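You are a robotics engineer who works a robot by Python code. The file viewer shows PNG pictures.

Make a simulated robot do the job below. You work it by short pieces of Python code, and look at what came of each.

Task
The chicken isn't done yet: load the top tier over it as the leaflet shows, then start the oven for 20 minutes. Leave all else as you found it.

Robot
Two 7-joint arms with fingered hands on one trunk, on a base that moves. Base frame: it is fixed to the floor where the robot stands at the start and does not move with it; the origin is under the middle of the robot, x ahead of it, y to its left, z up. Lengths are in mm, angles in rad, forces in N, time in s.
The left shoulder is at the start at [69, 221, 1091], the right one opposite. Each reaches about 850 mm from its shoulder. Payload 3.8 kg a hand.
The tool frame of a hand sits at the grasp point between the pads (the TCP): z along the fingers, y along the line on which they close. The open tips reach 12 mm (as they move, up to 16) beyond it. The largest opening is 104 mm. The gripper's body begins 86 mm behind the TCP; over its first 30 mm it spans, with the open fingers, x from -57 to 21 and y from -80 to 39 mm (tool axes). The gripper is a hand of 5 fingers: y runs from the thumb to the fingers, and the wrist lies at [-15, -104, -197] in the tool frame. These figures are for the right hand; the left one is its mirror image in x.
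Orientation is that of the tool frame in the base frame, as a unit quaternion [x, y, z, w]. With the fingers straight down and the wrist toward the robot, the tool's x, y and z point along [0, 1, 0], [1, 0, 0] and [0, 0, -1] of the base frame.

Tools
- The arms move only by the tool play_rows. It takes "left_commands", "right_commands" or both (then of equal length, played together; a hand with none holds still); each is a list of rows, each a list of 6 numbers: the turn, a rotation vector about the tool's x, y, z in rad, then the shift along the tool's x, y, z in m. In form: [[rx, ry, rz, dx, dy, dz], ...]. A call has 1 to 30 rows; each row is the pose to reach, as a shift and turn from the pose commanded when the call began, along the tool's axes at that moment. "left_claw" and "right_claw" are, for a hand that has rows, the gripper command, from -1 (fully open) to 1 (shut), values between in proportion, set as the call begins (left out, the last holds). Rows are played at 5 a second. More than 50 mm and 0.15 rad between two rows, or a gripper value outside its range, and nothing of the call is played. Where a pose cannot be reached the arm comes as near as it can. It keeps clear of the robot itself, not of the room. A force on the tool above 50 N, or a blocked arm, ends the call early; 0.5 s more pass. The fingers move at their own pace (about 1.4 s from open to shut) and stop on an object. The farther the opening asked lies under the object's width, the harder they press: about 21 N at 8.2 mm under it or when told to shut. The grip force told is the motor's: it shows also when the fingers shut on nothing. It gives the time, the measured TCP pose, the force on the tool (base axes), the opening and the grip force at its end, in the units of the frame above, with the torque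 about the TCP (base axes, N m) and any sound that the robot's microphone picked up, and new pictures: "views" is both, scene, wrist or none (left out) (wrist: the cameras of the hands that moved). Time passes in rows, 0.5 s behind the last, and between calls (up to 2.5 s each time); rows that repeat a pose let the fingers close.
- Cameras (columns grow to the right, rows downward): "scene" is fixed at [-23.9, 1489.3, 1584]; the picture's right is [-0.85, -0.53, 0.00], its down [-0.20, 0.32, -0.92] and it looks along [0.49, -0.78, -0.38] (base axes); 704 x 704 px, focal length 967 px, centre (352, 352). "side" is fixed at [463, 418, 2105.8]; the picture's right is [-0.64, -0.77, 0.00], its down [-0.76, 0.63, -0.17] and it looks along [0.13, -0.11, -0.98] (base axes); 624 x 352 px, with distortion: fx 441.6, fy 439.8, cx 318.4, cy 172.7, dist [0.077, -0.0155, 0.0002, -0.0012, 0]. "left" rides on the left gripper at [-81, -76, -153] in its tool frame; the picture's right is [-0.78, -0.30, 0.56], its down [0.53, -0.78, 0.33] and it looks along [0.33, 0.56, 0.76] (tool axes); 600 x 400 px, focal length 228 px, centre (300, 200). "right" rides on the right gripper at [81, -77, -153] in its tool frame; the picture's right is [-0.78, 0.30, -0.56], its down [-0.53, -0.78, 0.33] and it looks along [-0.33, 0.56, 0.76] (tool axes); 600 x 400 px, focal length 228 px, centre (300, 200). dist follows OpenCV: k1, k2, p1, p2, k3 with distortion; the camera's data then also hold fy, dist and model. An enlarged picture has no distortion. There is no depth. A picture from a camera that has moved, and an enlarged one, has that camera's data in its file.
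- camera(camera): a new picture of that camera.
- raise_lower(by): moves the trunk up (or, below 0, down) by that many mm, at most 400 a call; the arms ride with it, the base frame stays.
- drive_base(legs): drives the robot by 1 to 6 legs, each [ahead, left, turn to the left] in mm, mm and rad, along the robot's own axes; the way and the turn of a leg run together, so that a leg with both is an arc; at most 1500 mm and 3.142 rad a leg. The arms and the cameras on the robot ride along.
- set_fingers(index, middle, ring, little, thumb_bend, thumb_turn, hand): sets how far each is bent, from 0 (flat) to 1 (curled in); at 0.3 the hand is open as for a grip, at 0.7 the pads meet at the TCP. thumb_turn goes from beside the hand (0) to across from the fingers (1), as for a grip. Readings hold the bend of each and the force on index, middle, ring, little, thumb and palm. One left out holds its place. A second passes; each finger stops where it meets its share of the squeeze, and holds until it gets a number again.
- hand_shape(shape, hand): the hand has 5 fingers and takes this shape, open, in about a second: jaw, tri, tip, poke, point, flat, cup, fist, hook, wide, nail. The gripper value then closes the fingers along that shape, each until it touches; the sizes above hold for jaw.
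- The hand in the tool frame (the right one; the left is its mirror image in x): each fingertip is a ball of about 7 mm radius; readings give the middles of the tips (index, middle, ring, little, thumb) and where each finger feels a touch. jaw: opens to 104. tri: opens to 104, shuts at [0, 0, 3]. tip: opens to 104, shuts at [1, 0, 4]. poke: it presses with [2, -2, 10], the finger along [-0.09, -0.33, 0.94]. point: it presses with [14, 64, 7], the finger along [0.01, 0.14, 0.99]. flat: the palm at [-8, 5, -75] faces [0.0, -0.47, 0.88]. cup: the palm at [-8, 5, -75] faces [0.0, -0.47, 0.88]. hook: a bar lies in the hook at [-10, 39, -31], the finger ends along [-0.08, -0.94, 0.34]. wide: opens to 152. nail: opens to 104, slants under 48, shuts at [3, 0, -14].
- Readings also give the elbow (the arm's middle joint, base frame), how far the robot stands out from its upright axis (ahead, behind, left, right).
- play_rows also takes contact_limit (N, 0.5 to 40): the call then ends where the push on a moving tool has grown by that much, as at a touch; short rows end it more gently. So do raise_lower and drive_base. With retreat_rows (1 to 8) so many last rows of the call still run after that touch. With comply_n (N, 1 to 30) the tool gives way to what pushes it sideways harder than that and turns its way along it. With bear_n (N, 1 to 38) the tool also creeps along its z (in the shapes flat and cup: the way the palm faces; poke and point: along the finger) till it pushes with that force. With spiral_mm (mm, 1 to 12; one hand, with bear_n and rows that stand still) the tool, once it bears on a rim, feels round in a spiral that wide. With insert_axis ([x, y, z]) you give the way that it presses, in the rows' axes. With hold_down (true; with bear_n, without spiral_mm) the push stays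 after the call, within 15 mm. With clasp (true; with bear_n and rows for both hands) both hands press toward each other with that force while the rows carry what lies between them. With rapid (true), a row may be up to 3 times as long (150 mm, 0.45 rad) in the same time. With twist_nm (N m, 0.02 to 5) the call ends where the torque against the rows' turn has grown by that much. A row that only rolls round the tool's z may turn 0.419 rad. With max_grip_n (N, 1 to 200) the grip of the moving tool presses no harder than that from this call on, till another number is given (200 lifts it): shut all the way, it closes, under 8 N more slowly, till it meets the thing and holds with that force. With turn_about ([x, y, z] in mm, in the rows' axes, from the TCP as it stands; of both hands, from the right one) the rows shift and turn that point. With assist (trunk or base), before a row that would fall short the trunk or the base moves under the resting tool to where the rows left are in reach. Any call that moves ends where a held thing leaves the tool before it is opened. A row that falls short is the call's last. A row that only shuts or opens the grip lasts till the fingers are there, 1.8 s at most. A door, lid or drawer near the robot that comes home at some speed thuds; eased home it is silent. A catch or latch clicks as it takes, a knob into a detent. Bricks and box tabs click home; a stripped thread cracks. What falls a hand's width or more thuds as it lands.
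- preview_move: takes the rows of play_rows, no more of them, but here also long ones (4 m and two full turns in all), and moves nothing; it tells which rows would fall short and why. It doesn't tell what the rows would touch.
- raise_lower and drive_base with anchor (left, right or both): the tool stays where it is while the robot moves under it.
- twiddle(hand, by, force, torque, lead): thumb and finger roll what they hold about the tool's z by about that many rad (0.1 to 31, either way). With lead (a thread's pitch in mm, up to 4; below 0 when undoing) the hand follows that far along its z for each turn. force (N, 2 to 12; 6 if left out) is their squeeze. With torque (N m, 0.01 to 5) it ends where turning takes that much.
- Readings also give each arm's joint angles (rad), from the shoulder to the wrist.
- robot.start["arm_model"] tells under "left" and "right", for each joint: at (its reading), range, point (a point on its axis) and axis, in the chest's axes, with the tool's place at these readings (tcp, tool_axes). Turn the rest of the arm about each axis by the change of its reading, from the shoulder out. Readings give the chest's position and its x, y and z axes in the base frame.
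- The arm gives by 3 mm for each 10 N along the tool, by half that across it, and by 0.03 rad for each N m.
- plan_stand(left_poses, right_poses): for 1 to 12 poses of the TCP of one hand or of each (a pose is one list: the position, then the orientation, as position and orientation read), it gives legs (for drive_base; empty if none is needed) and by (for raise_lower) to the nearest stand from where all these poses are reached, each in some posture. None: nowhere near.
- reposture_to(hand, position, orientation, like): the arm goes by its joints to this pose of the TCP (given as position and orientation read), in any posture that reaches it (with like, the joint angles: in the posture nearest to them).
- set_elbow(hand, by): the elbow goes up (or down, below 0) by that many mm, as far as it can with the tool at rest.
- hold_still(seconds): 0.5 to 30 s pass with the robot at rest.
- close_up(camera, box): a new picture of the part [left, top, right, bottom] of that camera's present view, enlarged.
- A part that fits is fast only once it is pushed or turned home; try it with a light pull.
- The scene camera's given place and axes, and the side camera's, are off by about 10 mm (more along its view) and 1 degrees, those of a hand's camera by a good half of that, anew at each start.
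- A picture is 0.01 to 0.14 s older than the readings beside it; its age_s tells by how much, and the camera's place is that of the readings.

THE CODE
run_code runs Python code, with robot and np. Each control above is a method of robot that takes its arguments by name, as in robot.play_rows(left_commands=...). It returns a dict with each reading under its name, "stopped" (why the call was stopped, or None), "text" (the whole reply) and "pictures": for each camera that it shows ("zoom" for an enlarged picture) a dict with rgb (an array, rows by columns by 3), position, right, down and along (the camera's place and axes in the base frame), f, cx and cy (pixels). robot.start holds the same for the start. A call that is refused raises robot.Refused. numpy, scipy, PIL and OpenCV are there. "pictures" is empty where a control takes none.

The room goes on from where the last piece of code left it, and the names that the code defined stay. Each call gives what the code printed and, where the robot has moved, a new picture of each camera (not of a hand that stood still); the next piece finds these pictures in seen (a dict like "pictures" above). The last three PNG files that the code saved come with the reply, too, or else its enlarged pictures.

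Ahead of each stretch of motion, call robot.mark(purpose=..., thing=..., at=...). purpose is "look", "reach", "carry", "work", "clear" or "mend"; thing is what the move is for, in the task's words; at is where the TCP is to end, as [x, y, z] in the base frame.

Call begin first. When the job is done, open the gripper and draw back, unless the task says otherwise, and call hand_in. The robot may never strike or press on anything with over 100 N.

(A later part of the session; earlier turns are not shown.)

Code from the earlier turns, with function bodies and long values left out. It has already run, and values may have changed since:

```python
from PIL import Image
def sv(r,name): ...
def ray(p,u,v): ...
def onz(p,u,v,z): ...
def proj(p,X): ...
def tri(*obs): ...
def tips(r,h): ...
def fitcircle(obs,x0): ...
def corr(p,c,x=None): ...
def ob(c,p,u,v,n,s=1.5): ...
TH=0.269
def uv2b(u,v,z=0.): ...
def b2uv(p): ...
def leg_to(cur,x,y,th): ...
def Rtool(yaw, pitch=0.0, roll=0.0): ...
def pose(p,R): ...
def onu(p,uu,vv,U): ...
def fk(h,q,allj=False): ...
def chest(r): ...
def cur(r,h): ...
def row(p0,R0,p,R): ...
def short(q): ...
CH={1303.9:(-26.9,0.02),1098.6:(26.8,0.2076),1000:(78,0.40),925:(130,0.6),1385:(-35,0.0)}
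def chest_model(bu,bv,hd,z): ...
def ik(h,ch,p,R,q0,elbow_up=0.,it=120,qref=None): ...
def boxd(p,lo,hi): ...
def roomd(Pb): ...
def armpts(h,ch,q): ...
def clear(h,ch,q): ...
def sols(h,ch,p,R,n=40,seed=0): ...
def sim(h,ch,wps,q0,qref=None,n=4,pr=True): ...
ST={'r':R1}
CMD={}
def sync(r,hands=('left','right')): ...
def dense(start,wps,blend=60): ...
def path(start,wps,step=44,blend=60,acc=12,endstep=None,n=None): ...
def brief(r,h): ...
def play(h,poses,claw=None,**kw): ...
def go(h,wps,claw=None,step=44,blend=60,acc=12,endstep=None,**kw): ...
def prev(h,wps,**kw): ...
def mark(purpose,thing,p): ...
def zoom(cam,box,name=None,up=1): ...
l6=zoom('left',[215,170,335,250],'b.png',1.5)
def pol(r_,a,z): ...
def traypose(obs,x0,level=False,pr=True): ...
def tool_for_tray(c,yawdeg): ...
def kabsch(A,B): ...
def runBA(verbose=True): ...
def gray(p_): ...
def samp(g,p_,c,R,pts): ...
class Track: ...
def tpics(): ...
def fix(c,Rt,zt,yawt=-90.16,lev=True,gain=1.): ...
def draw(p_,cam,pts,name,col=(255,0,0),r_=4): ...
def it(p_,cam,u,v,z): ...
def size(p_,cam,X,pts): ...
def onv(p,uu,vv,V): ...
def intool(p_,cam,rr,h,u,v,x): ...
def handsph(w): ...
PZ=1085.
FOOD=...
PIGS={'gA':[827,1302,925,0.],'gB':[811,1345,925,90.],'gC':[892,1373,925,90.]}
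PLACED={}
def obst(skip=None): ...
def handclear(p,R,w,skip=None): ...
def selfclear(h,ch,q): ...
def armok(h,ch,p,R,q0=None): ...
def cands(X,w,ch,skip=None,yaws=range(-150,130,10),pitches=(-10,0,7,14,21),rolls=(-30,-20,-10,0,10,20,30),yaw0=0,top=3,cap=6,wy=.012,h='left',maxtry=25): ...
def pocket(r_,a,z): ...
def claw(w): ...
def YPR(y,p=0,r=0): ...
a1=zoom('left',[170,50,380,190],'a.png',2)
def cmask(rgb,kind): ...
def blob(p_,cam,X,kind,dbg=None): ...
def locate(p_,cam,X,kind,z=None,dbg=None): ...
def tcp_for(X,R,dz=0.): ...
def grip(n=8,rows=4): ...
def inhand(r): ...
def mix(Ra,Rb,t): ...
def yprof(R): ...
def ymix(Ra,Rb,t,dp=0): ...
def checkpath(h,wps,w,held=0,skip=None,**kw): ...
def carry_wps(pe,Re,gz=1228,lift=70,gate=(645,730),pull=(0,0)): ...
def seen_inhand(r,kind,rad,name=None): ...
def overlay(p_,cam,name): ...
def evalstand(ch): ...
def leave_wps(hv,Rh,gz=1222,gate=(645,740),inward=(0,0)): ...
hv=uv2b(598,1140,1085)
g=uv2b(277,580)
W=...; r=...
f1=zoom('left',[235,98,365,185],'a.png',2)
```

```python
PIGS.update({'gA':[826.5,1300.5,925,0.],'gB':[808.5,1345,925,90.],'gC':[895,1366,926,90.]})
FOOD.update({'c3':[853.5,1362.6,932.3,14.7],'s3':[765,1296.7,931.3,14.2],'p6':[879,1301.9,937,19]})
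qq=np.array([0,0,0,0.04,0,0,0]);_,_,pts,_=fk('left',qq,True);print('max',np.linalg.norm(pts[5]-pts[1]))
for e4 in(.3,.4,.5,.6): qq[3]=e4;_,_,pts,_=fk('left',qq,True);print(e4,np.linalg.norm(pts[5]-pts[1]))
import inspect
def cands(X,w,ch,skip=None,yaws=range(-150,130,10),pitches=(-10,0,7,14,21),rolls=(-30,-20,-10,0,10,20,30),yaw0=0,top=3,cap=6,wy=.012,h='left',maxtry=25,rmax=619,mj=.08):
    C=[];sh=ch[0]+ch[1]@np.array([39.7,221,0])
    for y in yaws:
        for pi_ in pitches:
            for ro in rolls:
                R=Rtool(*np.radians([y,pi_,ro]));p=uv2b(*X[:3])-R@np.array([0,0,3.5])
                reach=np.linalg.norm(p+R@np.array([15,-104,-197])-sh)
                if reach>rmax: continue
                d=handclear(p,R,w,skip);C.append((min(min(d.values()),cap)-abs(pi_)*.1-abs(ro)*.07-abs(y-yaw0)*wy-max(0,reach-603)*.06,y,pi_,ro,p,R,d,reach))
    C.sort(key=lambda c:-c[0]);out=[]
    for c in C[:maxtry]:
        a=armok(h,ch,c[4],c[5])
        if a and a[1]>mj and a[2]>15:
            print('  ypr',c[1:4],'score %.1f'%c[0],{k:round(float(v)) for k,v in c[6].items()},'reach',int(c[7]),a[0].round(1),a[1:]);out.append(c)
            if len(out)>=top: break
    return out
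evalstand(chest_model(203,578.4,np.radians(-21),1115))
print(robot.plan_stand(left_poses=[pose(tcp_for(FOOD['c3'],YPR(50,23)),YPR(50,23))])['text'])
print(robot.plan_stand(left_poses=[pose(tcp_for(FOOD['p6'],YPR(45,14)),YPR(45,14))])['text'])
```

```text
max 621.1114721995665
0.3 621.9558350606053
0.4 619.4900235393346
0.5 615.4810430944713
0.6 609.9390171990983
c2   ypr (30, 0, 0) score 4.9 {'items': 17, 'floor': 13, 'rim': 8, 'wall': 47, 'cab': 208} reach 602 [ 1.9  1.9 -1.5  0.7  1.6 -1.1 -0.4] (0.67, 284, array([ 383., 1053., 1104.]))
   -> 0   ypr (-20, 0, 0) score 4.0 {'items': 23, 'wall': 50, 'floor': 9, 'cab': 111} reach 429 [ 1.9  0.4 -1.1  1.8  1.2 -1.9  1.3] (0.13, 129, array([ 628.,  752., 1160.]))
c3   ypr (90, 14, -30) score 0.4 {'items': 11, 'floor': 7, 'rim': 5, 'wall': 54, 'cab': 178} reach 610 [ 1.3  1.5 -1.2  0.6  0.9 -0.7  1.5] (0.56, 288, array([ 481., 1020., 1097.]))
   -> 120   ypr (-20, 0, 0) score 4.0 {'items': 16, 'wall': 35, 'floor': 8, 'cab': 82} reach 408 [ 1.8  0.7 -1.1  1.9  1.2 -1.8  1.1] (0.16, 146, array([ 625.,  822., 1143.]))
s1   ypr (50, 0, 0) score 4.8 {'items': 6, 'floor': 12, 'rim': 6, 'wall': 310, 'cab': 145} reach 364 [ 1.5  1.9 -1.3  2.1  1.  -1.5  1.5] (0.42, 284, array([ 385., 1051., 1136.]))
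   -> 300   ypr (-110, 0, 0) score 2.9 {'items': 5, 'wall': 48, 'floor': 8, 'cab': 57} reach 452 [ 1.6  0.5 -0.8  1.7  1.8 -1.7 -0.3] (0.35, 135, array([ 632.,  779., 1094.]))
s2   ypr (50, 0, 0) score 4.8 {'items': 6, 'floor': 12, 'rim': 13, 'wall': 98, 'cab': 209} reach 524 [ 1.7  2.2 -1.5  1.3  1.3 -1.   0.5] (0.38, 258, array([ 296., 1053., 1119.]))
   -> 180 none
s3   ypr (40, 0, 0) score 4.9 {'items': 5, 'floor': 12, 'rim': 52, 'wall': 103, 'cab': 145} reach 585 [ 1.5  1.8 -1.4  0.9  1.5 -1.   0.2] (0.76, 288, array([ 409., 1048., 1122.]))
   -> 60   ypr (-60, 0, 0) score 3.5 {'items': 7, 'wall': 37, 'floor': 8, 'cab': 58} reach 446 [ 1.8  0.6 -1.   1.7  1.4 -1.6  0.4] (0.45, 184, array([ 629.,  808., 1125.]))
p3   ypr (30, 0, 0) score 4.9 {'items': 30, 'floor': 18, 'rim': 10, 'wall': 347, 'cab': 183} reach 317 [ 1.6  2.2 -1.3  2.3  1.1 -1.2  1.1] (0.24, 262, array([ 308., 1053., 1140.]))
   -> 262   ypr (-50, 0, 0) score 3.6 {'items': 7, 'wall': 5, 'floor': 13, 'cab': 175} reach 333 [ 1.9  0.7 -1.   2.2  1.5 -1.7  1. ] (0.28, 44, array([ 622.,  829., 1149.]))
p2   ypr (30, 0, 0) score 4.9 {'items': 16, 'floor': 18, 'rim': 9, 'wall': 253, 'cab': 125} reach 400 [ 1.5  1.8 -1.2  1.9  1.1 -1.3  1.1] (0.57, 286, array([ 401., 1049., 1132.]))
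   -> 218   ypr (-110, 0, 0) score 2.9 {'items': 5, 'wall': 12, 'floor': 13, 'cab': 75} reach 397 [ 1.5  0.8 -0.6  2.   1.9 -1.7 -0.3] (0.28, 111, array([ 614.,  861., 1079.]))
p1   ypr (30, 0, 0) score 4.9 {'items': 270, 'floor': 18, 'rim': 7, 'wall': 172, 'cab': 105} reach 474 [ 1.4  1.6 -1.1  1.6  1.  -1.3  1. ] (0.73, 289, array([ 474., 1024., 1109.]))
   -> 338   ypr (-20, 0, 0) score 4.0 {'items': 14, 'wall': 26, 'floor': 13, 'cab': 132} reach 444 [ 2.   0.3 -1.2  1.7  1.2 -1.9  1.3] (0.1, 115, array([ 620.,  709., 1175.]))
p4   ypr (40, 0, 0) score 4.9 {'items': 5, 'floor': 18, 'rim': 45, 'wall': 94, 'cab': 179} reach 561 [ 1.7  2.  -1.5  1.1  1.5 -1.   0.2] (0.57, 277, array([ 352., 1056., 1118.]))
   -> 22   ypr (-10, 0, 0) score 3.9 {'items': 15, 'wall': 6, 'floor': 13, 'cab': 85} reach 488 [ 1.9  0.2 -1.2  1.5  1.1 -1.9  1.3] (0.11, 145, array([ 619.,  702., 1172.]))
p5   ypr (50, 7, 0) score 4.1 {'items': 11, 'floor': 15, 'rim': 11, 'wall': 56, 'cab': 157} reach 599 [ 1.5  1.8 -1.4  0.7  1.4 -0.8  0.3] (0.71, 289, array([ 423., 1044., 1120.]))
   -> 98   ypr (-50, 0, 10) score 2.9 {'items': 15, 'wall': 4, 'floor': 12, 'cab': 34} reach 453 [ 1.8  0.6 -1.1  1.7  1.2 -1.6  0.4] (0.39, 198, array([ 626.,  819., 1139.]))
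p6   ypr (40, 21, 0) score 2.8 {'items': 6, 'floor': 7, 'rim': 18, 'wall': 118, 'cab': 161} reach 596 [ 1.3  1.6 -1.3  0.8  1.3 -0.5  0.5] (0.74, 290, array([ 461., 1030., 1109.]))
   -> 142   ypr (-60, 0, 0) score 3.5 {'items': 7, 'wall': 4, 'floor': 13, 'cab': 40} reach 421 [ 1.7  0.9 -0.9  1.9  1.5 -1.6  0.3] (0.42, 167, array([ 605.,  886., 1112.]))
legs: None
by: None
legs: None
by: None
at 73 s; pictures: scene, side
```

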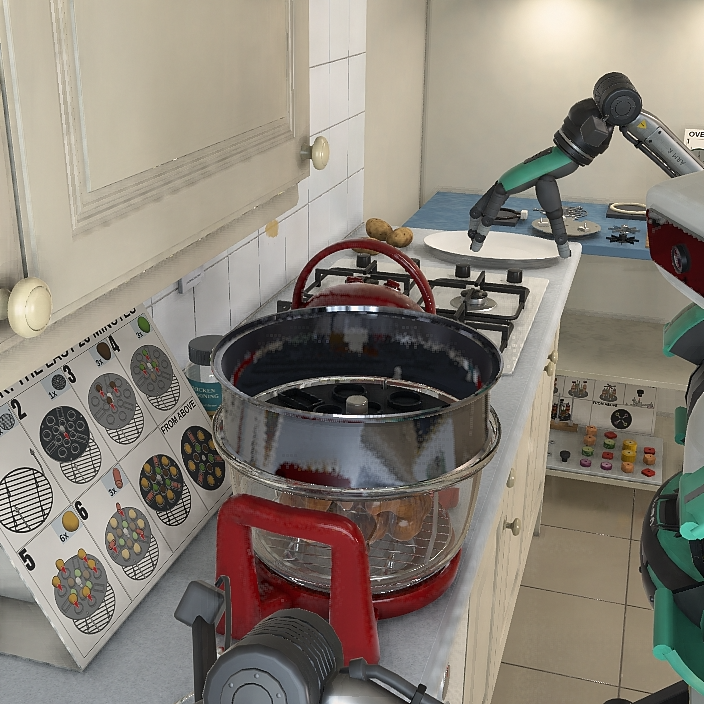

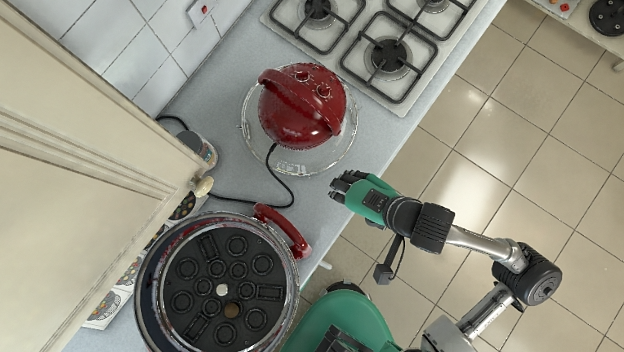

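```python
QREF=[1.8,0.8,-1.45,1.6,1.3,-1.2,0.7]
mark('reach','chestnut',uv2b(676,1343,1000))
r=robot.drive_base(legs=[[0,0,float(np.radians(-14))]],anchor='left');sync(r);brief(r,'left');print(b2uv(r['robot x, y, heading']))
if not r['stopped']:
    r=robot.raise_lower(by=-75);sync(r);brief(r,'left');brief(r,'right');print(r['chest axes'])
    W=[(uv2b(674,1343,995),YPR(42))];checkpath('left',W,40)
```

```text
left t 75.6 uvz [ 609.2 1140.3 1085.5] F [0.4, -0.2, 0.3] T [0.03, -0.03, 0.0] w 37.4 g 0.1 ff [0.0, 0.0, 0.0, 0.1, 0.1, 0.1] 
   q [1.796, 2.246, -1.304, 1.972, 1.302, -1.377, 0.557] elbow [ 210. 1058. 1166.] chest [ 208.  578. 1181.] stopped None
   > stops so far: 2
[205.057 580.893   0.014]
left t 77.1 uvz [ 609.8 1140.3 1011.3] F [0.7, 0.1, -0.2] T [0.0, -0.02, -0.01] w 37.4 g 0.0 ff [0.0, 0.0, 0.1, 0.0, 0.0, 0.1] 
   q [1.41, 2.454, -1.138, 1.997, 1.587, -1.054, 0.545] elbow [ 195. 1021. 1178.] chest [ 233.  569. 1102.] stopped None
   > stops so far: 2
right t 77.1 uvz [ 413.8   96.2 1164.7] F [0.6, 0.2, -0.1] T [0.0, -0.01, -0.01] w 103.8 g 0.0 ff [0.1, 0.0, 0.1, 0.1, 0.0, 0.0] 
   q [1.457, 2.007, -0.436, 2.056, -1.152, 1.585, -2.882] elbow [  54.  110. 1154.] chest [ 233.  569. 1102.] stopped None
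   > stops so far: 2
[[0.9792, 0.0164, -0.2021], [-0.0167, 0.9999, 0.0001], [0.2021, 0.0033, 0.9794]]
{'counter': (79, 8), 'cab': (167, 8), 'knobs': (258, 0), 'ring': (388, 0), 'items': (35, 5), 'handleL': (294, 0), 'self': (223, 0), 'armcab': (165, 8), 'ik': (0, 8)}
9 rows: every row is in reach
at 77 s; pictures: scene, right, left, side
```

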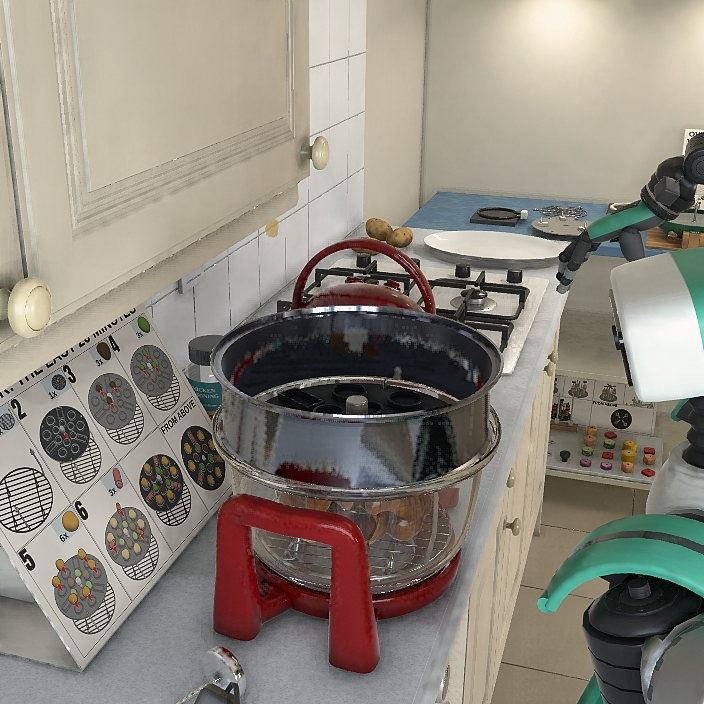

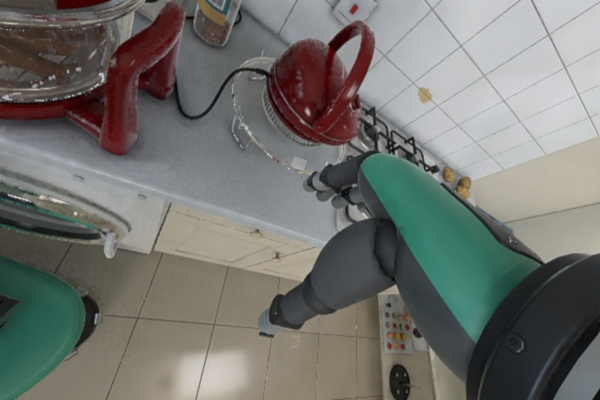

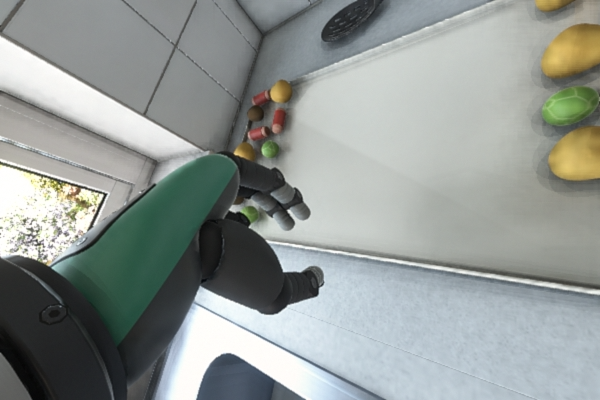

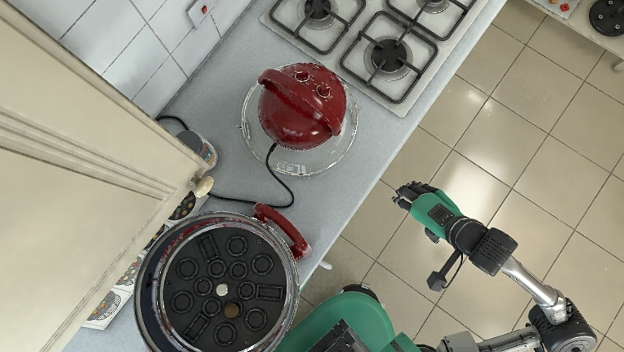

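```python
R13=r;CH[1102.]=(28.5,.2035)
lid1=zoom('right',[210,10,410,190],'c.png',2)
mark('reach','chestnut',W[0][0])
r=go('left',W,claw=claw(40),step=35,acc=10);R14=r
f2=zoom('left',[250,100,490,380],None,2);dbg=f2['rgb'].copy()
for k in('c2','s2','p4','p5','s3','c3','p6'):
    x=locate(f2,'left',FOOD[k],k[0],dbg=dbg);print(k,x,FOOD[k])
Image.fromarray(dbg).save('a.png')
```

```text
left t 79.3 uvz [ 675.5 1343.2  992.2] F [0.9, -0.8, -0.2] T [0.0, 0.02, 0.01] w 38.5 g 0.0 ff [0.0, 0.0, 0.0, 0.1, 0.0, 0.0] 
   q [1.283, 1.883, -1.018, 0.925, 1.595, -1.087, 0.082] elbow [ 353. 1063. 1141.] chest [ 233.  569. 1102.] stopped None
   > left joints allow a turn about the tool's z of: [0.349, -1.047]
   > stops so far: 2
c2 [ 681.902 1353.351  932.5     14.765    1.008] [680, 1353, 932.5, 14.5]
s2 [ 651.771 1304.644  931.3     14.296    0.372] [651, 1302, 931.3, 14.2]
p4 [ 708.834 1303.506  937.      19.328    0.918] [707, 1305, 937, 19]
p5 [ 762.455 1355.024  937.      19.45     0.892] [762, 1352, 937, 19]
s3 [ 765.476 1297.417  931.3     14.421    0.354] [765, 1296.7, 931.3, 14.2]
c3 [ 851.203 1363.428  932.3     13.566    2.743] [853.5, 1362.6, 932.3, 14.7]
p6 None [879, 1301.9, 937, 19]
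at 79 s; pictures: scene, left, side, c.png, a.png
```

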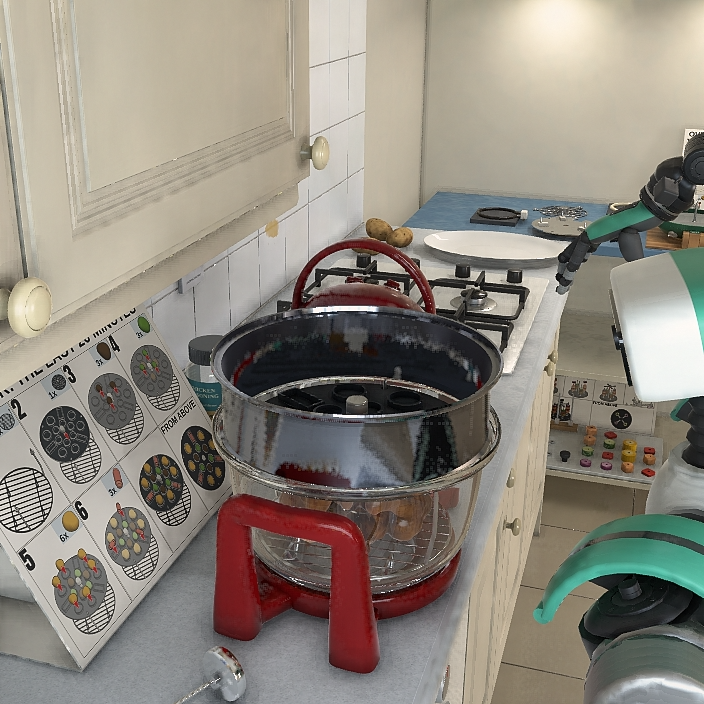

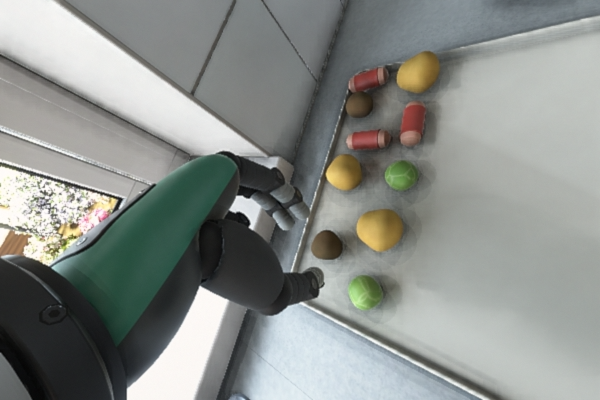

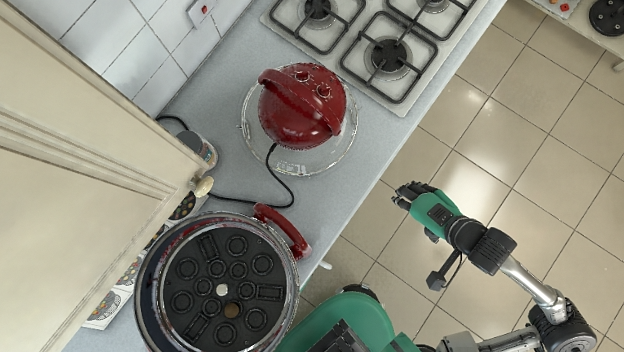

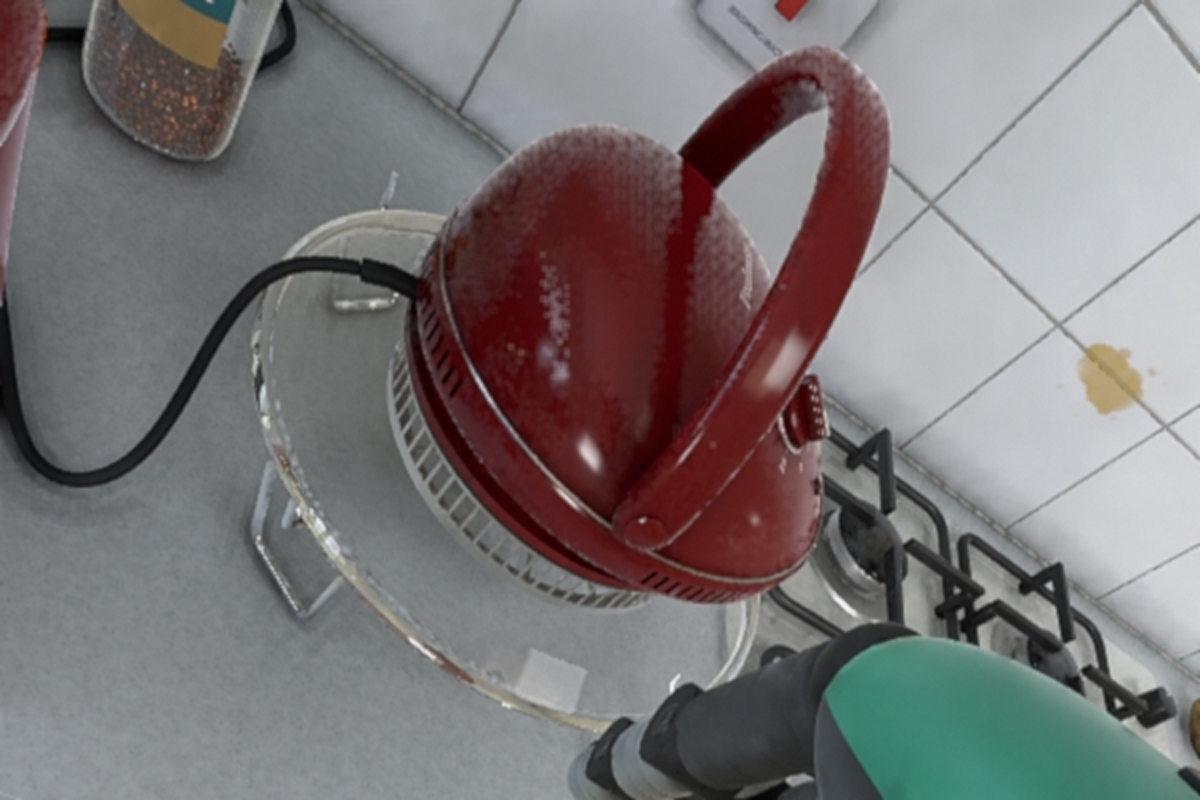

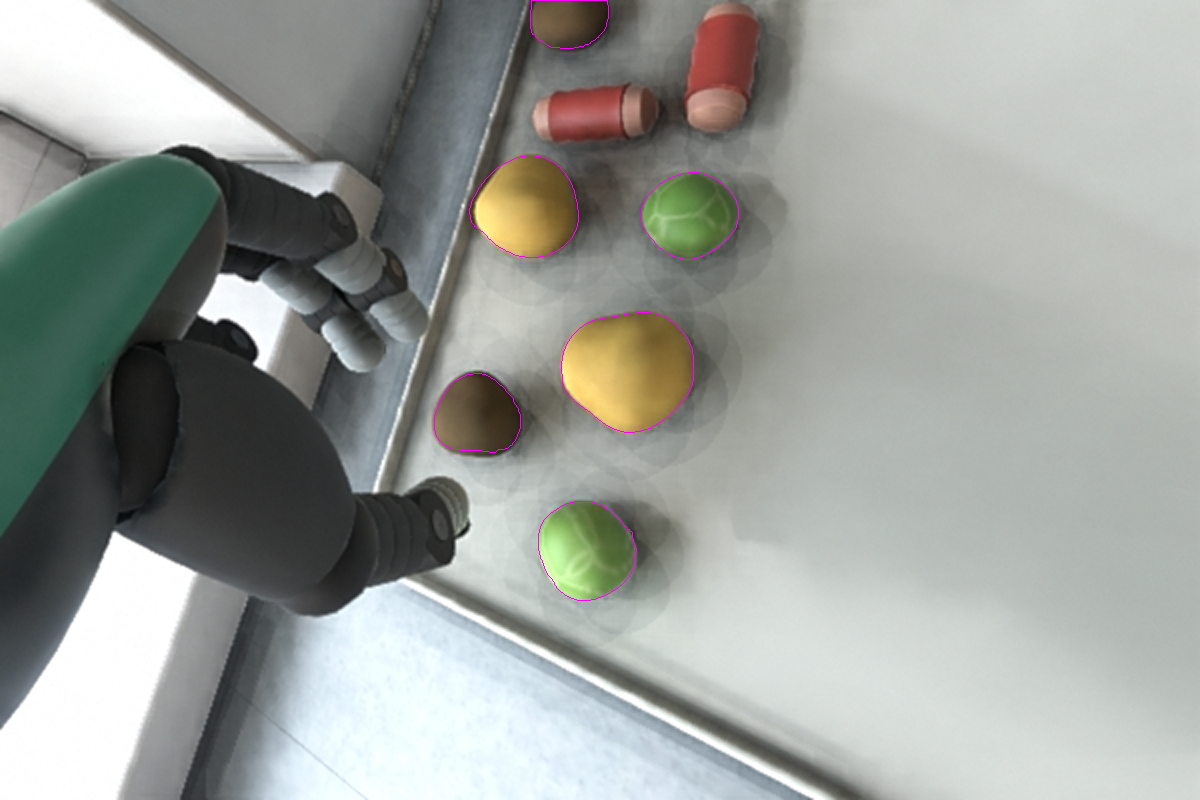

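```python
for a,b in(((345,163),(152,339)),((381,190),(219,385))):
    X_,e=tri((corr(f2,'left'),*a),(corr(a1,'left'),*b));print(b2uv(X_),e)
f3=zoom('left',[310,40,460,160],'a.png',2)
for k in('c3','p6'): print(k,locate(f3,'left',FOOD[k],k[0]))
FOOD.update({'c2':[681.6,1353.4,932.5,14.7],'s2':[651.6,1304.4,931.3,14.2],'p4':[708.6,1303.5,937,19.2],'p5':[762.4,1355,937,19.2],'s3':[765.4,1297.3,931.3,14.3]})
C=cands(np.array(FOOD['c2'])+[0,0,.5,0],41,chest(R14),'c2',yaws=range(0,90,5),yaw0=40,top=3)
```

```text
[ 771.602 1439.411  954.517] [0.284 0.284]
[ 773.51  1443.837  921.614] [0.466 0.466]
c3 [ 854.466 1363.608  932.3     15.835    0.936]
p6 [ 880.022 1302.512  937.      19.258    1.029]
  ypr (35, 0, 0) score 5.9 {'items': 12, 'floor': 13, 'rim': 6, 'wall': 46, 'cab': 204} reach 594 [ 1.9  1.8 -1.5  0.8  1.5 -1.1 -0.1] (0.77, 289, array([ 367., 1064., 1093.]))
  ypr (30, 0, 0) score 5.9 {'items': 14, 'floor': 13, 'rim': 7, 'wall': 46, 'cab': 207} reach 600 [ 1.9  1.8 -1.5  0.7  1.5 -1.1 -0.3] (0.7, 289, array([ 374., 1063., 1093.]))
  ypr (25, 0, 0) score 5.6 {'items': 15, 'floor': 13, 'rim': 9, 'wall': 47, 'cab': 209} reach 606 [ 1.9  1.7 -1.5  0.7  1.6 -1.1 -0.4] (0.62, 290, array([ 384., 1062., 1095.]))
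at 79 s; pictures: a.png
```

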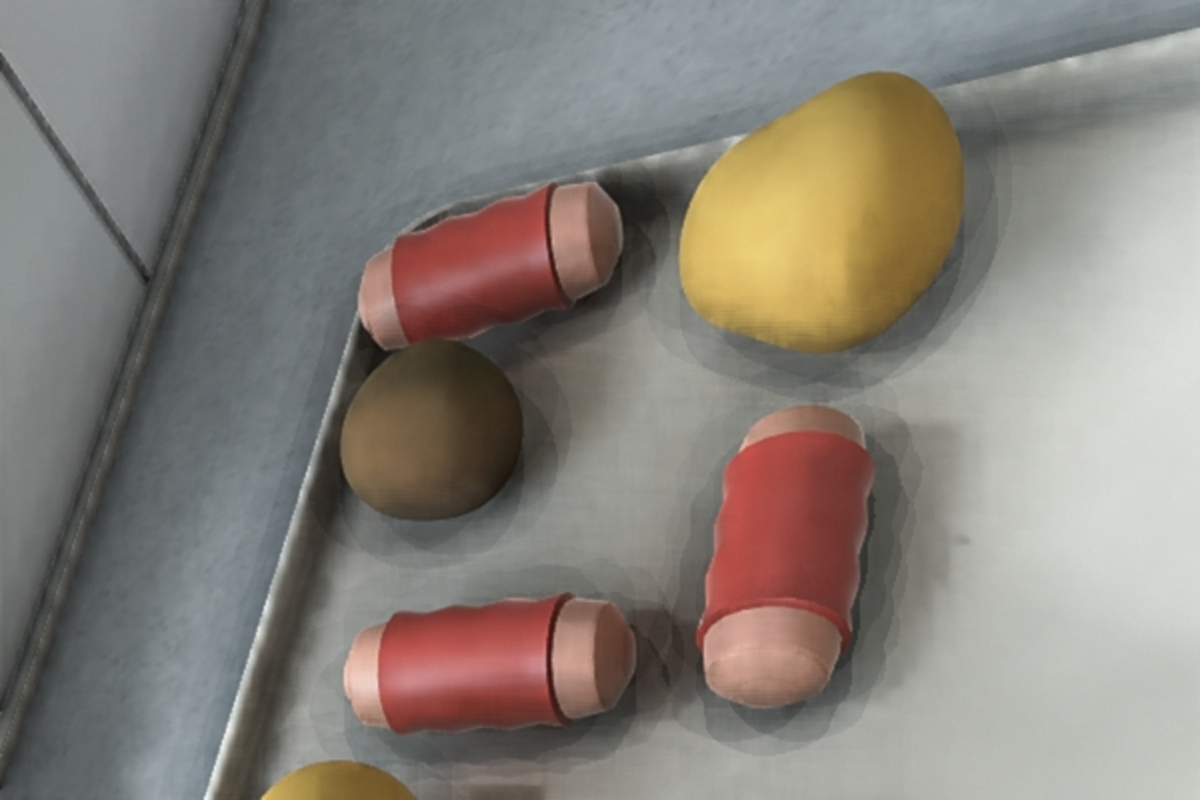

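```python
FOOD.update({'c3':[854,1363.3,932.3,15],'p6':[879.7,1302.3,937,19.2]})
NAME={'c':'chestnut','s':'sprout','p':'potato','g':'pig in blanket'}
HELD={}
def finish_pick(k,dz=.5,name='a.png'):
    r=ST['r'];p,R=cur(r,'left');z_=zoom('left',[240,190,390,290],None,1.5);x=locate(z_,'left',FOOD[k],k[0])
    X=np.array(FOOD[k]);
    if x is not None and x[4]<2.2 and np.hypot(*(x[:2]-X[:2]))<7: X[:2]=x[:2]
    e=tcp_for(X,R,dz)-p;print('seen',x,'err tool',(R.T@e).round(1))
    if np.linalg.norm(e)>2.5: CMD['left']=(CMD['left'][0]+e,CMD['left'][1])
    r=grip();ih,z_=seen_inhand(r,k[0],X[3],name);p,R=cur(r,'left')
    ff=r['left_finger forces'];ok=ff[4]>2 and ff[0]>.5 and ff[1]>.5
    c_=R.T@(uv2b(*X[:3])-p);print('inhand',ih,'from table',c_.round(1),'ok',ok)
    HELD.update(k=k,ih=np.array([ih[0],ih[1],3.3]) if ih is not None else np.array([0,0,3.3]),rad=X[3],h=X[2]-914,R=R)
    del FOOD[k];return ok
def armring(h,ch,q):
    Pp,rad,_=armpts(h,ch,q);return float((roomd(Pp)['ring']-rad)[:15].min())
def checkpath(h,wps,w,held=0,skip=None,**kw):
    ps=path(CMD[h],wps,**kw);ch=chest(ST['r']);q=np.array(ST['r'][h+'_joint angles']);m={}
    for i,(p,R) in enumerate(ps):
        H=handsph(w)*([-1,1,1,1] if h=='right' else 1)
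        if held: H=np.vstack([H,[0,0,3.5,held]])
        X=p+H[:,:3]@R.T;d={k:(v-H[:,3]).min() for k,v in roomd(X).items()}
        Xu=b2uv(X);O=obst(skip);d['items']=(np.linalg.norm(Xu[:,None]-O[None,:,:3],axis=2)-H[:,3,None]-O[None,:,3]).min()
        d['handleL']=(boxd(Xu,[570,620,900],[760,730,1075])-H[:,3]).min();d['sill']=(1439-Xu[:,1]-H[:,3]).min()
        qr=q.copy();qr[2]+=.3*(-1.35-q[2])
        q,e,a=ik(h,ch,p,R,q,it=22,qref=qr if h=='left' else None);d['self']=selfclear(h,ch,q);c=clear(h,ch,q)[0];d['armcab']=min(c['cab'],c['knobs']);d['armring']=armring(h,ch,q);d['ik']=-e-100*a
        for k,v in d.items():
            if k not in m or v<m[k][0]: m[k]=(round(float(v)),i)
    print(m);ps_=ps;p0,R0=CMD[h];idx=np.unique(np.linspace(0,len(ps)-1,min(30,len(ps))).round().astype(int))
    t=robot.preview_move(**{h+'_commands':[row(p0,R0,*ps[i]) for i in idx]})['text'].split('\n')[0];print(len(ps),'rows:',t)
    return t.startswith('every') and all(v[0]>=0 or (k=='ik' and v[0]>-3) for k,v in m.items())
GR=YPR(38);gp=tcp_for(FOOD['c2'],GR,.5)
mark('reach','chestnut',gp)
r=go('left',[(gp+[0,0,28],GR,20),(gp,GR)],claw=claw(42),step=25,acc=8)
ok=finish_pick('c2')
Re=YPR(-28);X=pocket(48.7,0,HELD['h']+2);pe=uv2b(*X)-Re@HELD['ih']
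W=carry_wps(pe,Re,pull=(0,-25));print(checkpath('left',W,29,14.5))
```

```text
left t 80.9 uvz [ 681.1 1351.8  934.3] F [-0.2, -0.4, 0.2] T [0.04, 0.01, -0.02] w 40.9 g 0.0 ff [0.0, 0.1, 0.0, 0.0, 0.0, 0.1] 
   q [1.342, 1.836, -1.232, 0.852, 1.749, -0.941, -0.059] elbow [ 358. 1066. 1125.] chest [ 233.  569. 1102.] stopped None
   > left joints allow a turn about the tool's z of: [0.349, -1.396]
   > stops so far: 2
seen [ 682.512 1354.03   932.5     14.766    1.639] err tool [ 0.9  2.5 -2.2]
left t 82.8 uvz [ 681.  1351.8  934.6] F [-0.5, -0.3, 0.0] T [-0.01, 0.02, -0.01] w 24.1 g 8.3 ff [3.4, 4.3, 0.0, 0.0, 7.4, 0.0] 
   q [1.342, 1.836, -1.23, 0.852, 1.749, -0.941, -0.058] elbow [ 358. 1066. 1125.] chest [ 233.  569. 1102.] stopped None
   > left joints allow a turn about the tool's z of: [0.349, -1.396]
   > stops so far: 2
[[-8.6, 16.7, 4.3], [8.6, 18.1, 4.5]] [-0.2, -21.3, 3.1]
inhand [ 1.023  0.784  3.3   14.776] from table [0.8 2.6 2.1] ok True
{'counter': (25, 0), 'cab': (67, 24), 'knobs': (108, 15), 'ring': (30, 20), 'items': (18, 0), 'handleL': (124, 16), 'sill': (21, 0), 'self': (56, 20), 'armcab': (67, 23), 'armring': (39, 29), 'ik': (-13, 15)}
30 rows: left hand would fall short: row 24, 25, 26, 27, 28, 29, 30 (row 24: joint 2 at its end (1 is at the shoulder); short by 39.0 mm and 0.052 rad; another posture of the arm reaches the last pose; with assist the robot looks for a place from which the rows are in reach)
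False
at 83 s; pictures: scene, left, side, a.png
```

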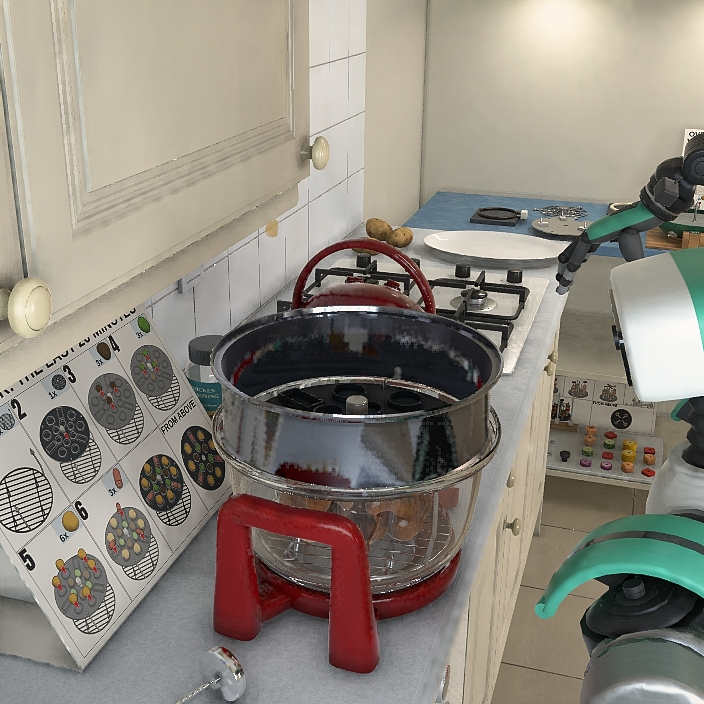

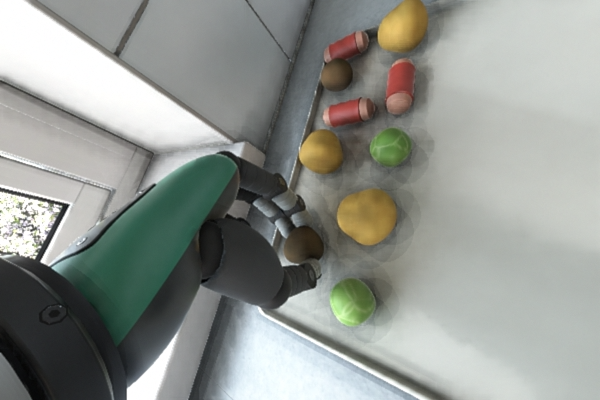

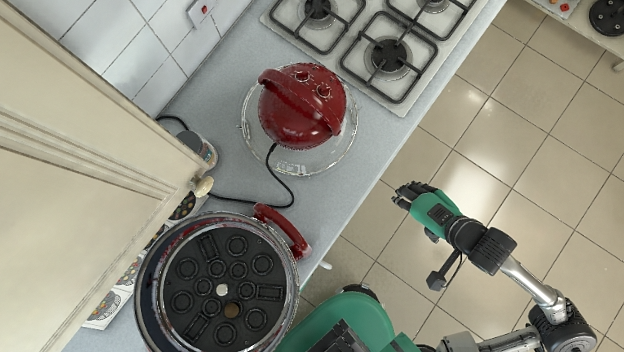

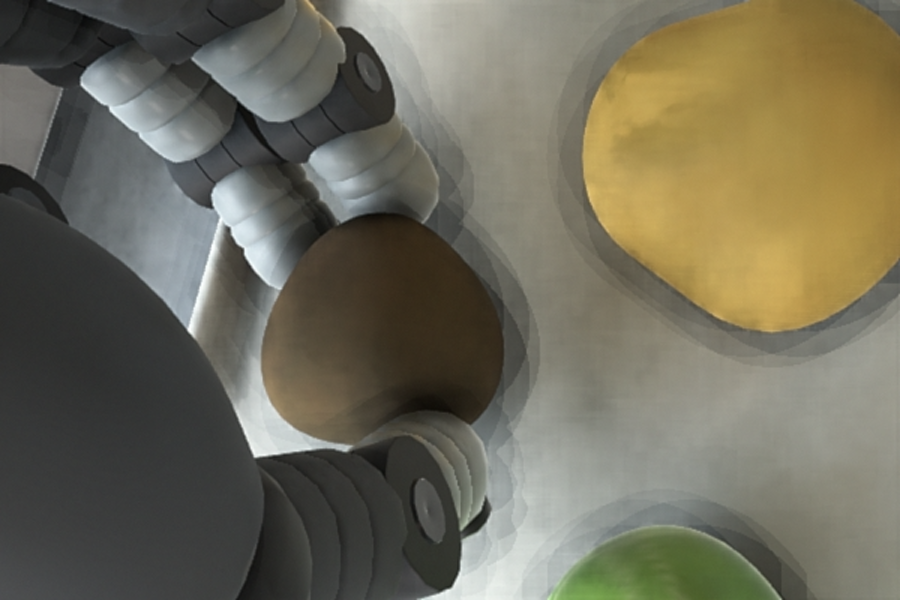

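```python
CMD['left']=(gp,GR)
def finish_pick(k,dz=.5,name='a.png'):
    r=ST['r'];p,R=cur(r,'left');z_=zoom('left',[240,190,390,290],None,1.5);x=locate(z_,'left',FOOD[k],k[0])
    X=np.array(FOOD[k]);
    if x is not None and x[4]<2.2 and np.hypot(*(x[:2]-X[:2]))<7: X[:2]=(x[:2]+X[:2])/2
    e=tcp_for(X,R,dz)-p;print('seen',x,'err tool',(R.T@e).round(1))
    tg=(CMD['left'][0]+(e if np.linalg.norm(e)>2.8 else 0),CMD['left'][1])
    r=play('left',[tg]*4,claw=1.0,max_grip_n=8);print(r['left_fingertips'][:2],r['left_fingertips'][4])
    ih,z_=seen_inhand(r,k[0],X[3],name);p,R=cur(r,'left')
    ff=r['left_finger forces'];ok=ff[4]>2 and ff[0]>.5 and ff[1]>.5
    c_=R.T@(uv2b(*X[:3])-p);print('inhand',ih,'from table',c_.round(1),'ok',ok)
    HELD.update(k=k,ih=np.array([ih[0],ih[1],c_[2]]) if ih is not None else np.array([0,0,c_[2]]),rad=X[3],h=X[2]-914,R=R)
    del FOOD[k];return ok
HELD['ih'][2]=2.1
def carry_wps(pe,Re,gz=1228,lift=60,gate=(680,735),pull=(0,0),via=(790,1080,1040),gp_=14,vp=8):
    p,R=CMD['left'];top=pe.copy();top[2]=gz-10
    W=[(p+[0,0,lift]+uv2b(*pull),R,40)]
    if via is not None: W.append((uv2b(*via),ymix(R,Re,.25,vp),130))
    return W+[(uv2b(*gate,gz),ymix(R,Re,.62,gp_),90),(top,ymix(R,Re,.97,5),55),(pe+[0,0,45],Re,20),(pe,Re)]
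pe=uv2b(*X)-Re@HELD['ih']
for via in((770,1080,1040),(820,1080,1010),(850,1100,1000)):
    W=carry_wps(pe,Re,pull=(10,-15),via=via);print(via,checkpath('left',W,29,14.5))
```

```text
{'counter': (23, 0), 'cab': (66, 15), 'knobs': (90, 15), 'ring': (28, 20), 'items': (17, 0), 'handleL': (118, 16), 'sill': (22, 0), 'self': (55, 21), 'armcab': (52, 18), 'armring': (35, 29), 'ik': (0, 29)}
30 rows: every row is in reach
(770, 1080, 1040) True
{'counter': (23, 0), 'cab': (60, 16), 'knobs': (91, 16), 'ring': (29, 21), 'items': (17, 0), 'handleL': (115, 16), 'sill': (22, 0), 'self': (55, 22), 'armcab': (51, 18), 'armring': (36, 30), 'ik': (0, 30)}
31 rows: every row is in reach
(820, 1080, 1010) True
{'counter': (23, 0), 'cab': (55, 16), 'knobs': (88, 16), 'ring': (28, 21), 'items': (17, 0), 'handleL': (115, 17), 'sill': (22, 0), 'self': (55, 22), 'armcab': (50, 18), 'armring': (36, 30), 'ik': (0, 30)}
31 rows: every row is in reach
(850, 1100, 1000) True
at 83 s; pictures: scene, side
```

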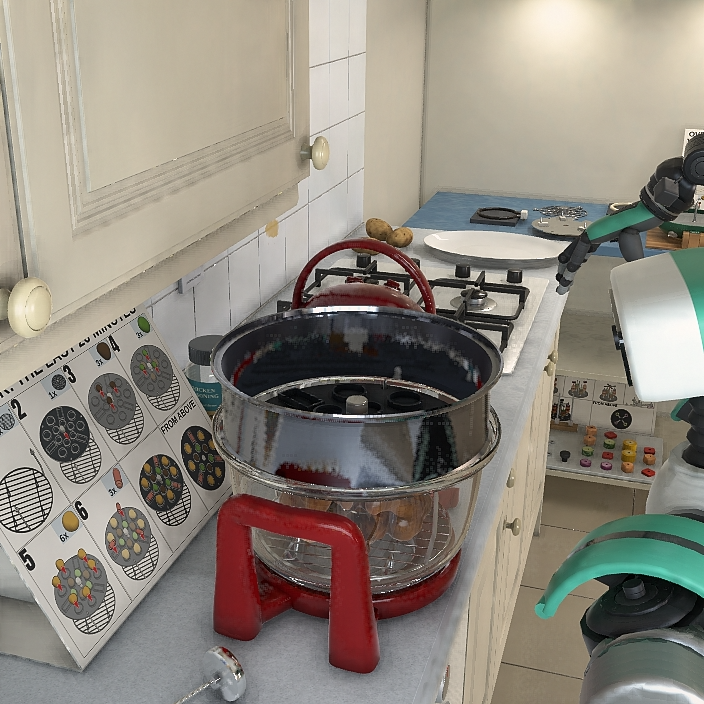

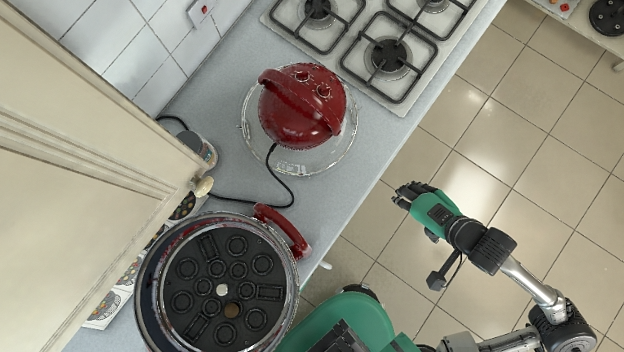

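```python
def go(h,wps,claw=None,step=44,blend=60,acc=12,endstep=None,**kw):
    ps=path(CMD[h],wps,step,blend,acc,endstep)
    if 30<len(ps)<=34 and step>=44: ps=path(CMD[h],wps,49,blend,acc+3,endstep)
    return play(h,ps,claw,**kw)
def settle_release(X,wopen,name='a.png'):
    r=ST['r'];k=HELD['k'];p,R=cur(r,'left');ff=r['left_finger forces']
    if r['stopped'] or ff[4]<1.5: print('CHECK');return False
    e=uv2b(*X)-(p+R@HELD['ih']);print('place err',b2uv(e).round(1))
    if np.linalg.norm(e)>9: print('TOO FAR');return False
    if np.linalg.norm(e)>3: r=play('left',[(CMD['left'][0]+e,CMD['left'][1])])
    mark('clear',NAME[k[0]],CMD['left'][0])
    r=play('left',[CMD['left']],claw=claw(wopen))
    overlay(zoom('left',[220,150,430,290],None,1.5),'left',name)
    if k[0]!='g': PLACED[k]=[X[0],X[1],PZ+HELD['h'],HELD['rad']]
    return True
W=carry_wps(pe,Re,pull=(10,-15),via=(795,1080,1028))
if checkpath('left',W,29,14.5):
    mark('carry','chestnut',pe)
    r=go('left',W);settle_release(X,38)
```

```text
{'counter': (23, 0), 'cab': (62, 15), 'knobs': (91, 15), 'ring': (30, 21), 'items': (17, 0), 'handleL': (117, 16), 'sill': (22, 0), 'self': (55, 21), 'armcab': (52, 18), 'armring': (35, 30), 'ik': (0, 30)}
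31 rows: every row is in reach
left t 88.7 uvz [ 665.5  412.6 1107.9] F [0.2, 0.7, -0.5] T [-0.04, -0.01, 0.0] w 22.9 g 8.1 ff [3.6, 3.5, 0.1, 0.1, 6.8, 0.1] 
   q [2.142, 0.377, -1.342, 1.745, 1.386, -1.593, 1.136] elbow [ 599.  790. 1202.] chest [ 233.  571. 1104.] stopped None
   > left joints allow a turn about the tool's z of: [2.269, -1.745]
   > stops so far: 2
place err [-1.2 -0.5 -0.3]
left t 90.2 uvz [ 665.7  412.5 1108.1] F [0.5, 0.1, -0.7] T [-0.03, -0.04, 0.02] w 36.4 g 0.0 ff [0.0, 0.1, 0.0, 0.0, 0.0, 0.1] 
   q [2.142, 0.377, -1.34, 1.744, 1.386, -1.593, 1.134] elbow [ 599.  788. 1202.] chest [ 234.  571. 1104.] stopped None
   > left joints allow a turn about the tool's z of: [2.269, -1.745]
   > stops so far: 2
at 90 s; pictures: scene, left, side, a.png
```

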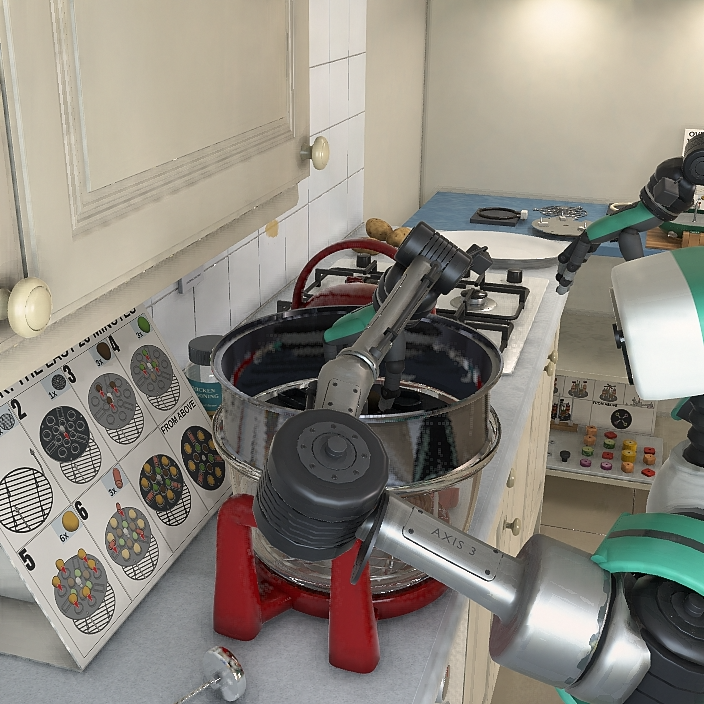

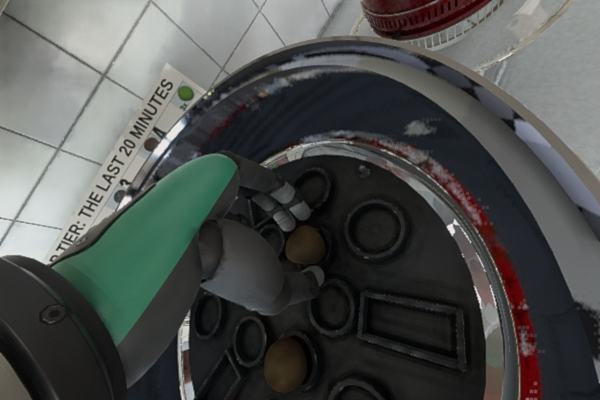

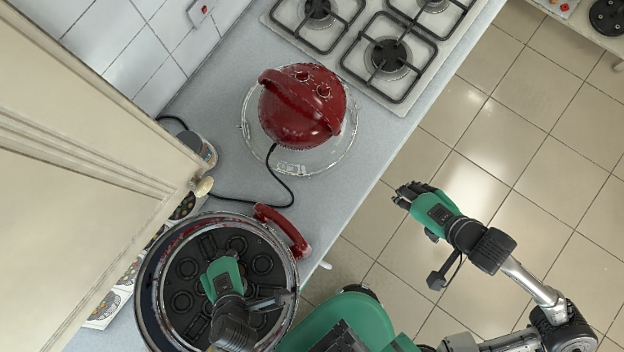

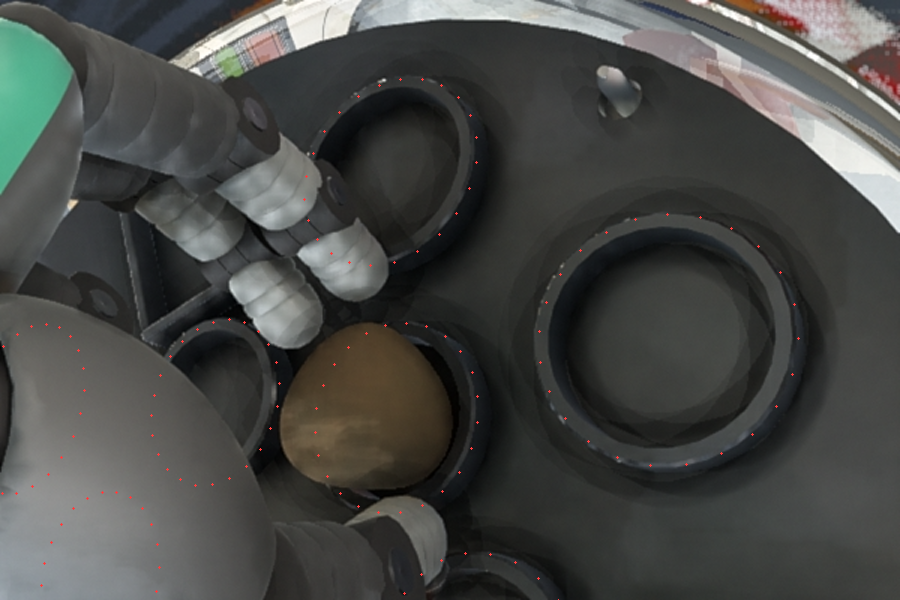

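```python
ch=chest(ST['r'])
for dz in(1,3):
    print(dz);C=cands(np.array(FOOD['c3'])+[0,0,dz,0],40,ch,'c3',yaws=range(30,100,5),pitches=(10,14,17,20,23,26),rolls=(-30,-25,-20,-15,-10,-5,0,10),yaw0=55,top=4,cap=4,rmax=616)
```

```text
1
  ypr (55, 23, 0) score 0.7 {'items': 9, 'floor': 4, 'rim': 13, 'wall': 62, 'cab': 171} reach 615 [ 1.7  1.3 -1.6  0.5  1.  -0.6  0.7] (0.47, 278, array([ 486., 1022., 1090.]))
  ypr (50, 23, 0) score 0.6 {'items': 8, 'floor': 4, 'rim': 13, 'wall': 61, 'cab': 173} reach 615 [ 1.7  1.4 -1.5  0.5  1.2 -0.5  0.5] (0.47, 279, array([ 480., 1025., 1089.]))
  ypr (55, 23, -5) score 0.4 {'items': 10, 'floor': 4, 'rim': 13, 'wall': 60, 'cab': 176} reach 614 [ 1.7  1.4 -1.5  0.5  1.1 -0.5  0.6] (0.49, 280, array([ 476., 1028., 1089.]))
  ypr (60, 23, -5) score 0.3 {'items': 11, 'floor': 4, 'rim': 13, 'wall': 60, 'cab': 173} reach 614 [ 1.7  1.4 -1.6  0.5  1.  -0.6  0.8] (0.5, 279, array([ 481., 1025., 1089.]))
3
  ypr (55, 26, 0) score 1.1 {'items': 11, 'floor': 4, 'rim': 17, 'wall': 63, 'cab': 179} reach 608 [ 1.7  1.4 -1.6  0.6  0.9 -0.6  0.9] (0.59, 282, array([ 470., 1031., 1089.]))
  ypr (50, 26, 0) score 1.0 {'items': 9, 'floor': 4, 'rim': 17, 'wall': 63, 'cab': 182} reach 608 [ 1.7  1.4 -1.6  0.6  1.  -0.5  0.7] (0.59, 283, array([ 464., 1035., 1089.]))
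  ypr (55, 23, 0) score 0.9 {'items': 11, 'floor': 6, 'rim': 15, 'wall': 62, 'cab': 169} reach 615 [ 1.7  1.3 -1.6  0.5  1.  -0.6  0.7] (0.47, 278, array([ 486., 1022., 1090.]))
  ypr (60, 26, 0) score 0.9 {'items': 13, 'floor': 4, 'rim': 17, 'wall': 62, 'cab': 176} reach 610 [ 1.7  1.4 -1.6  0.6  0.8 -0.6  1. ] (0.57, 279, array([ 480., 1025., 1089.]))
at 90 s; pictures: none, as the robot has not moved
```

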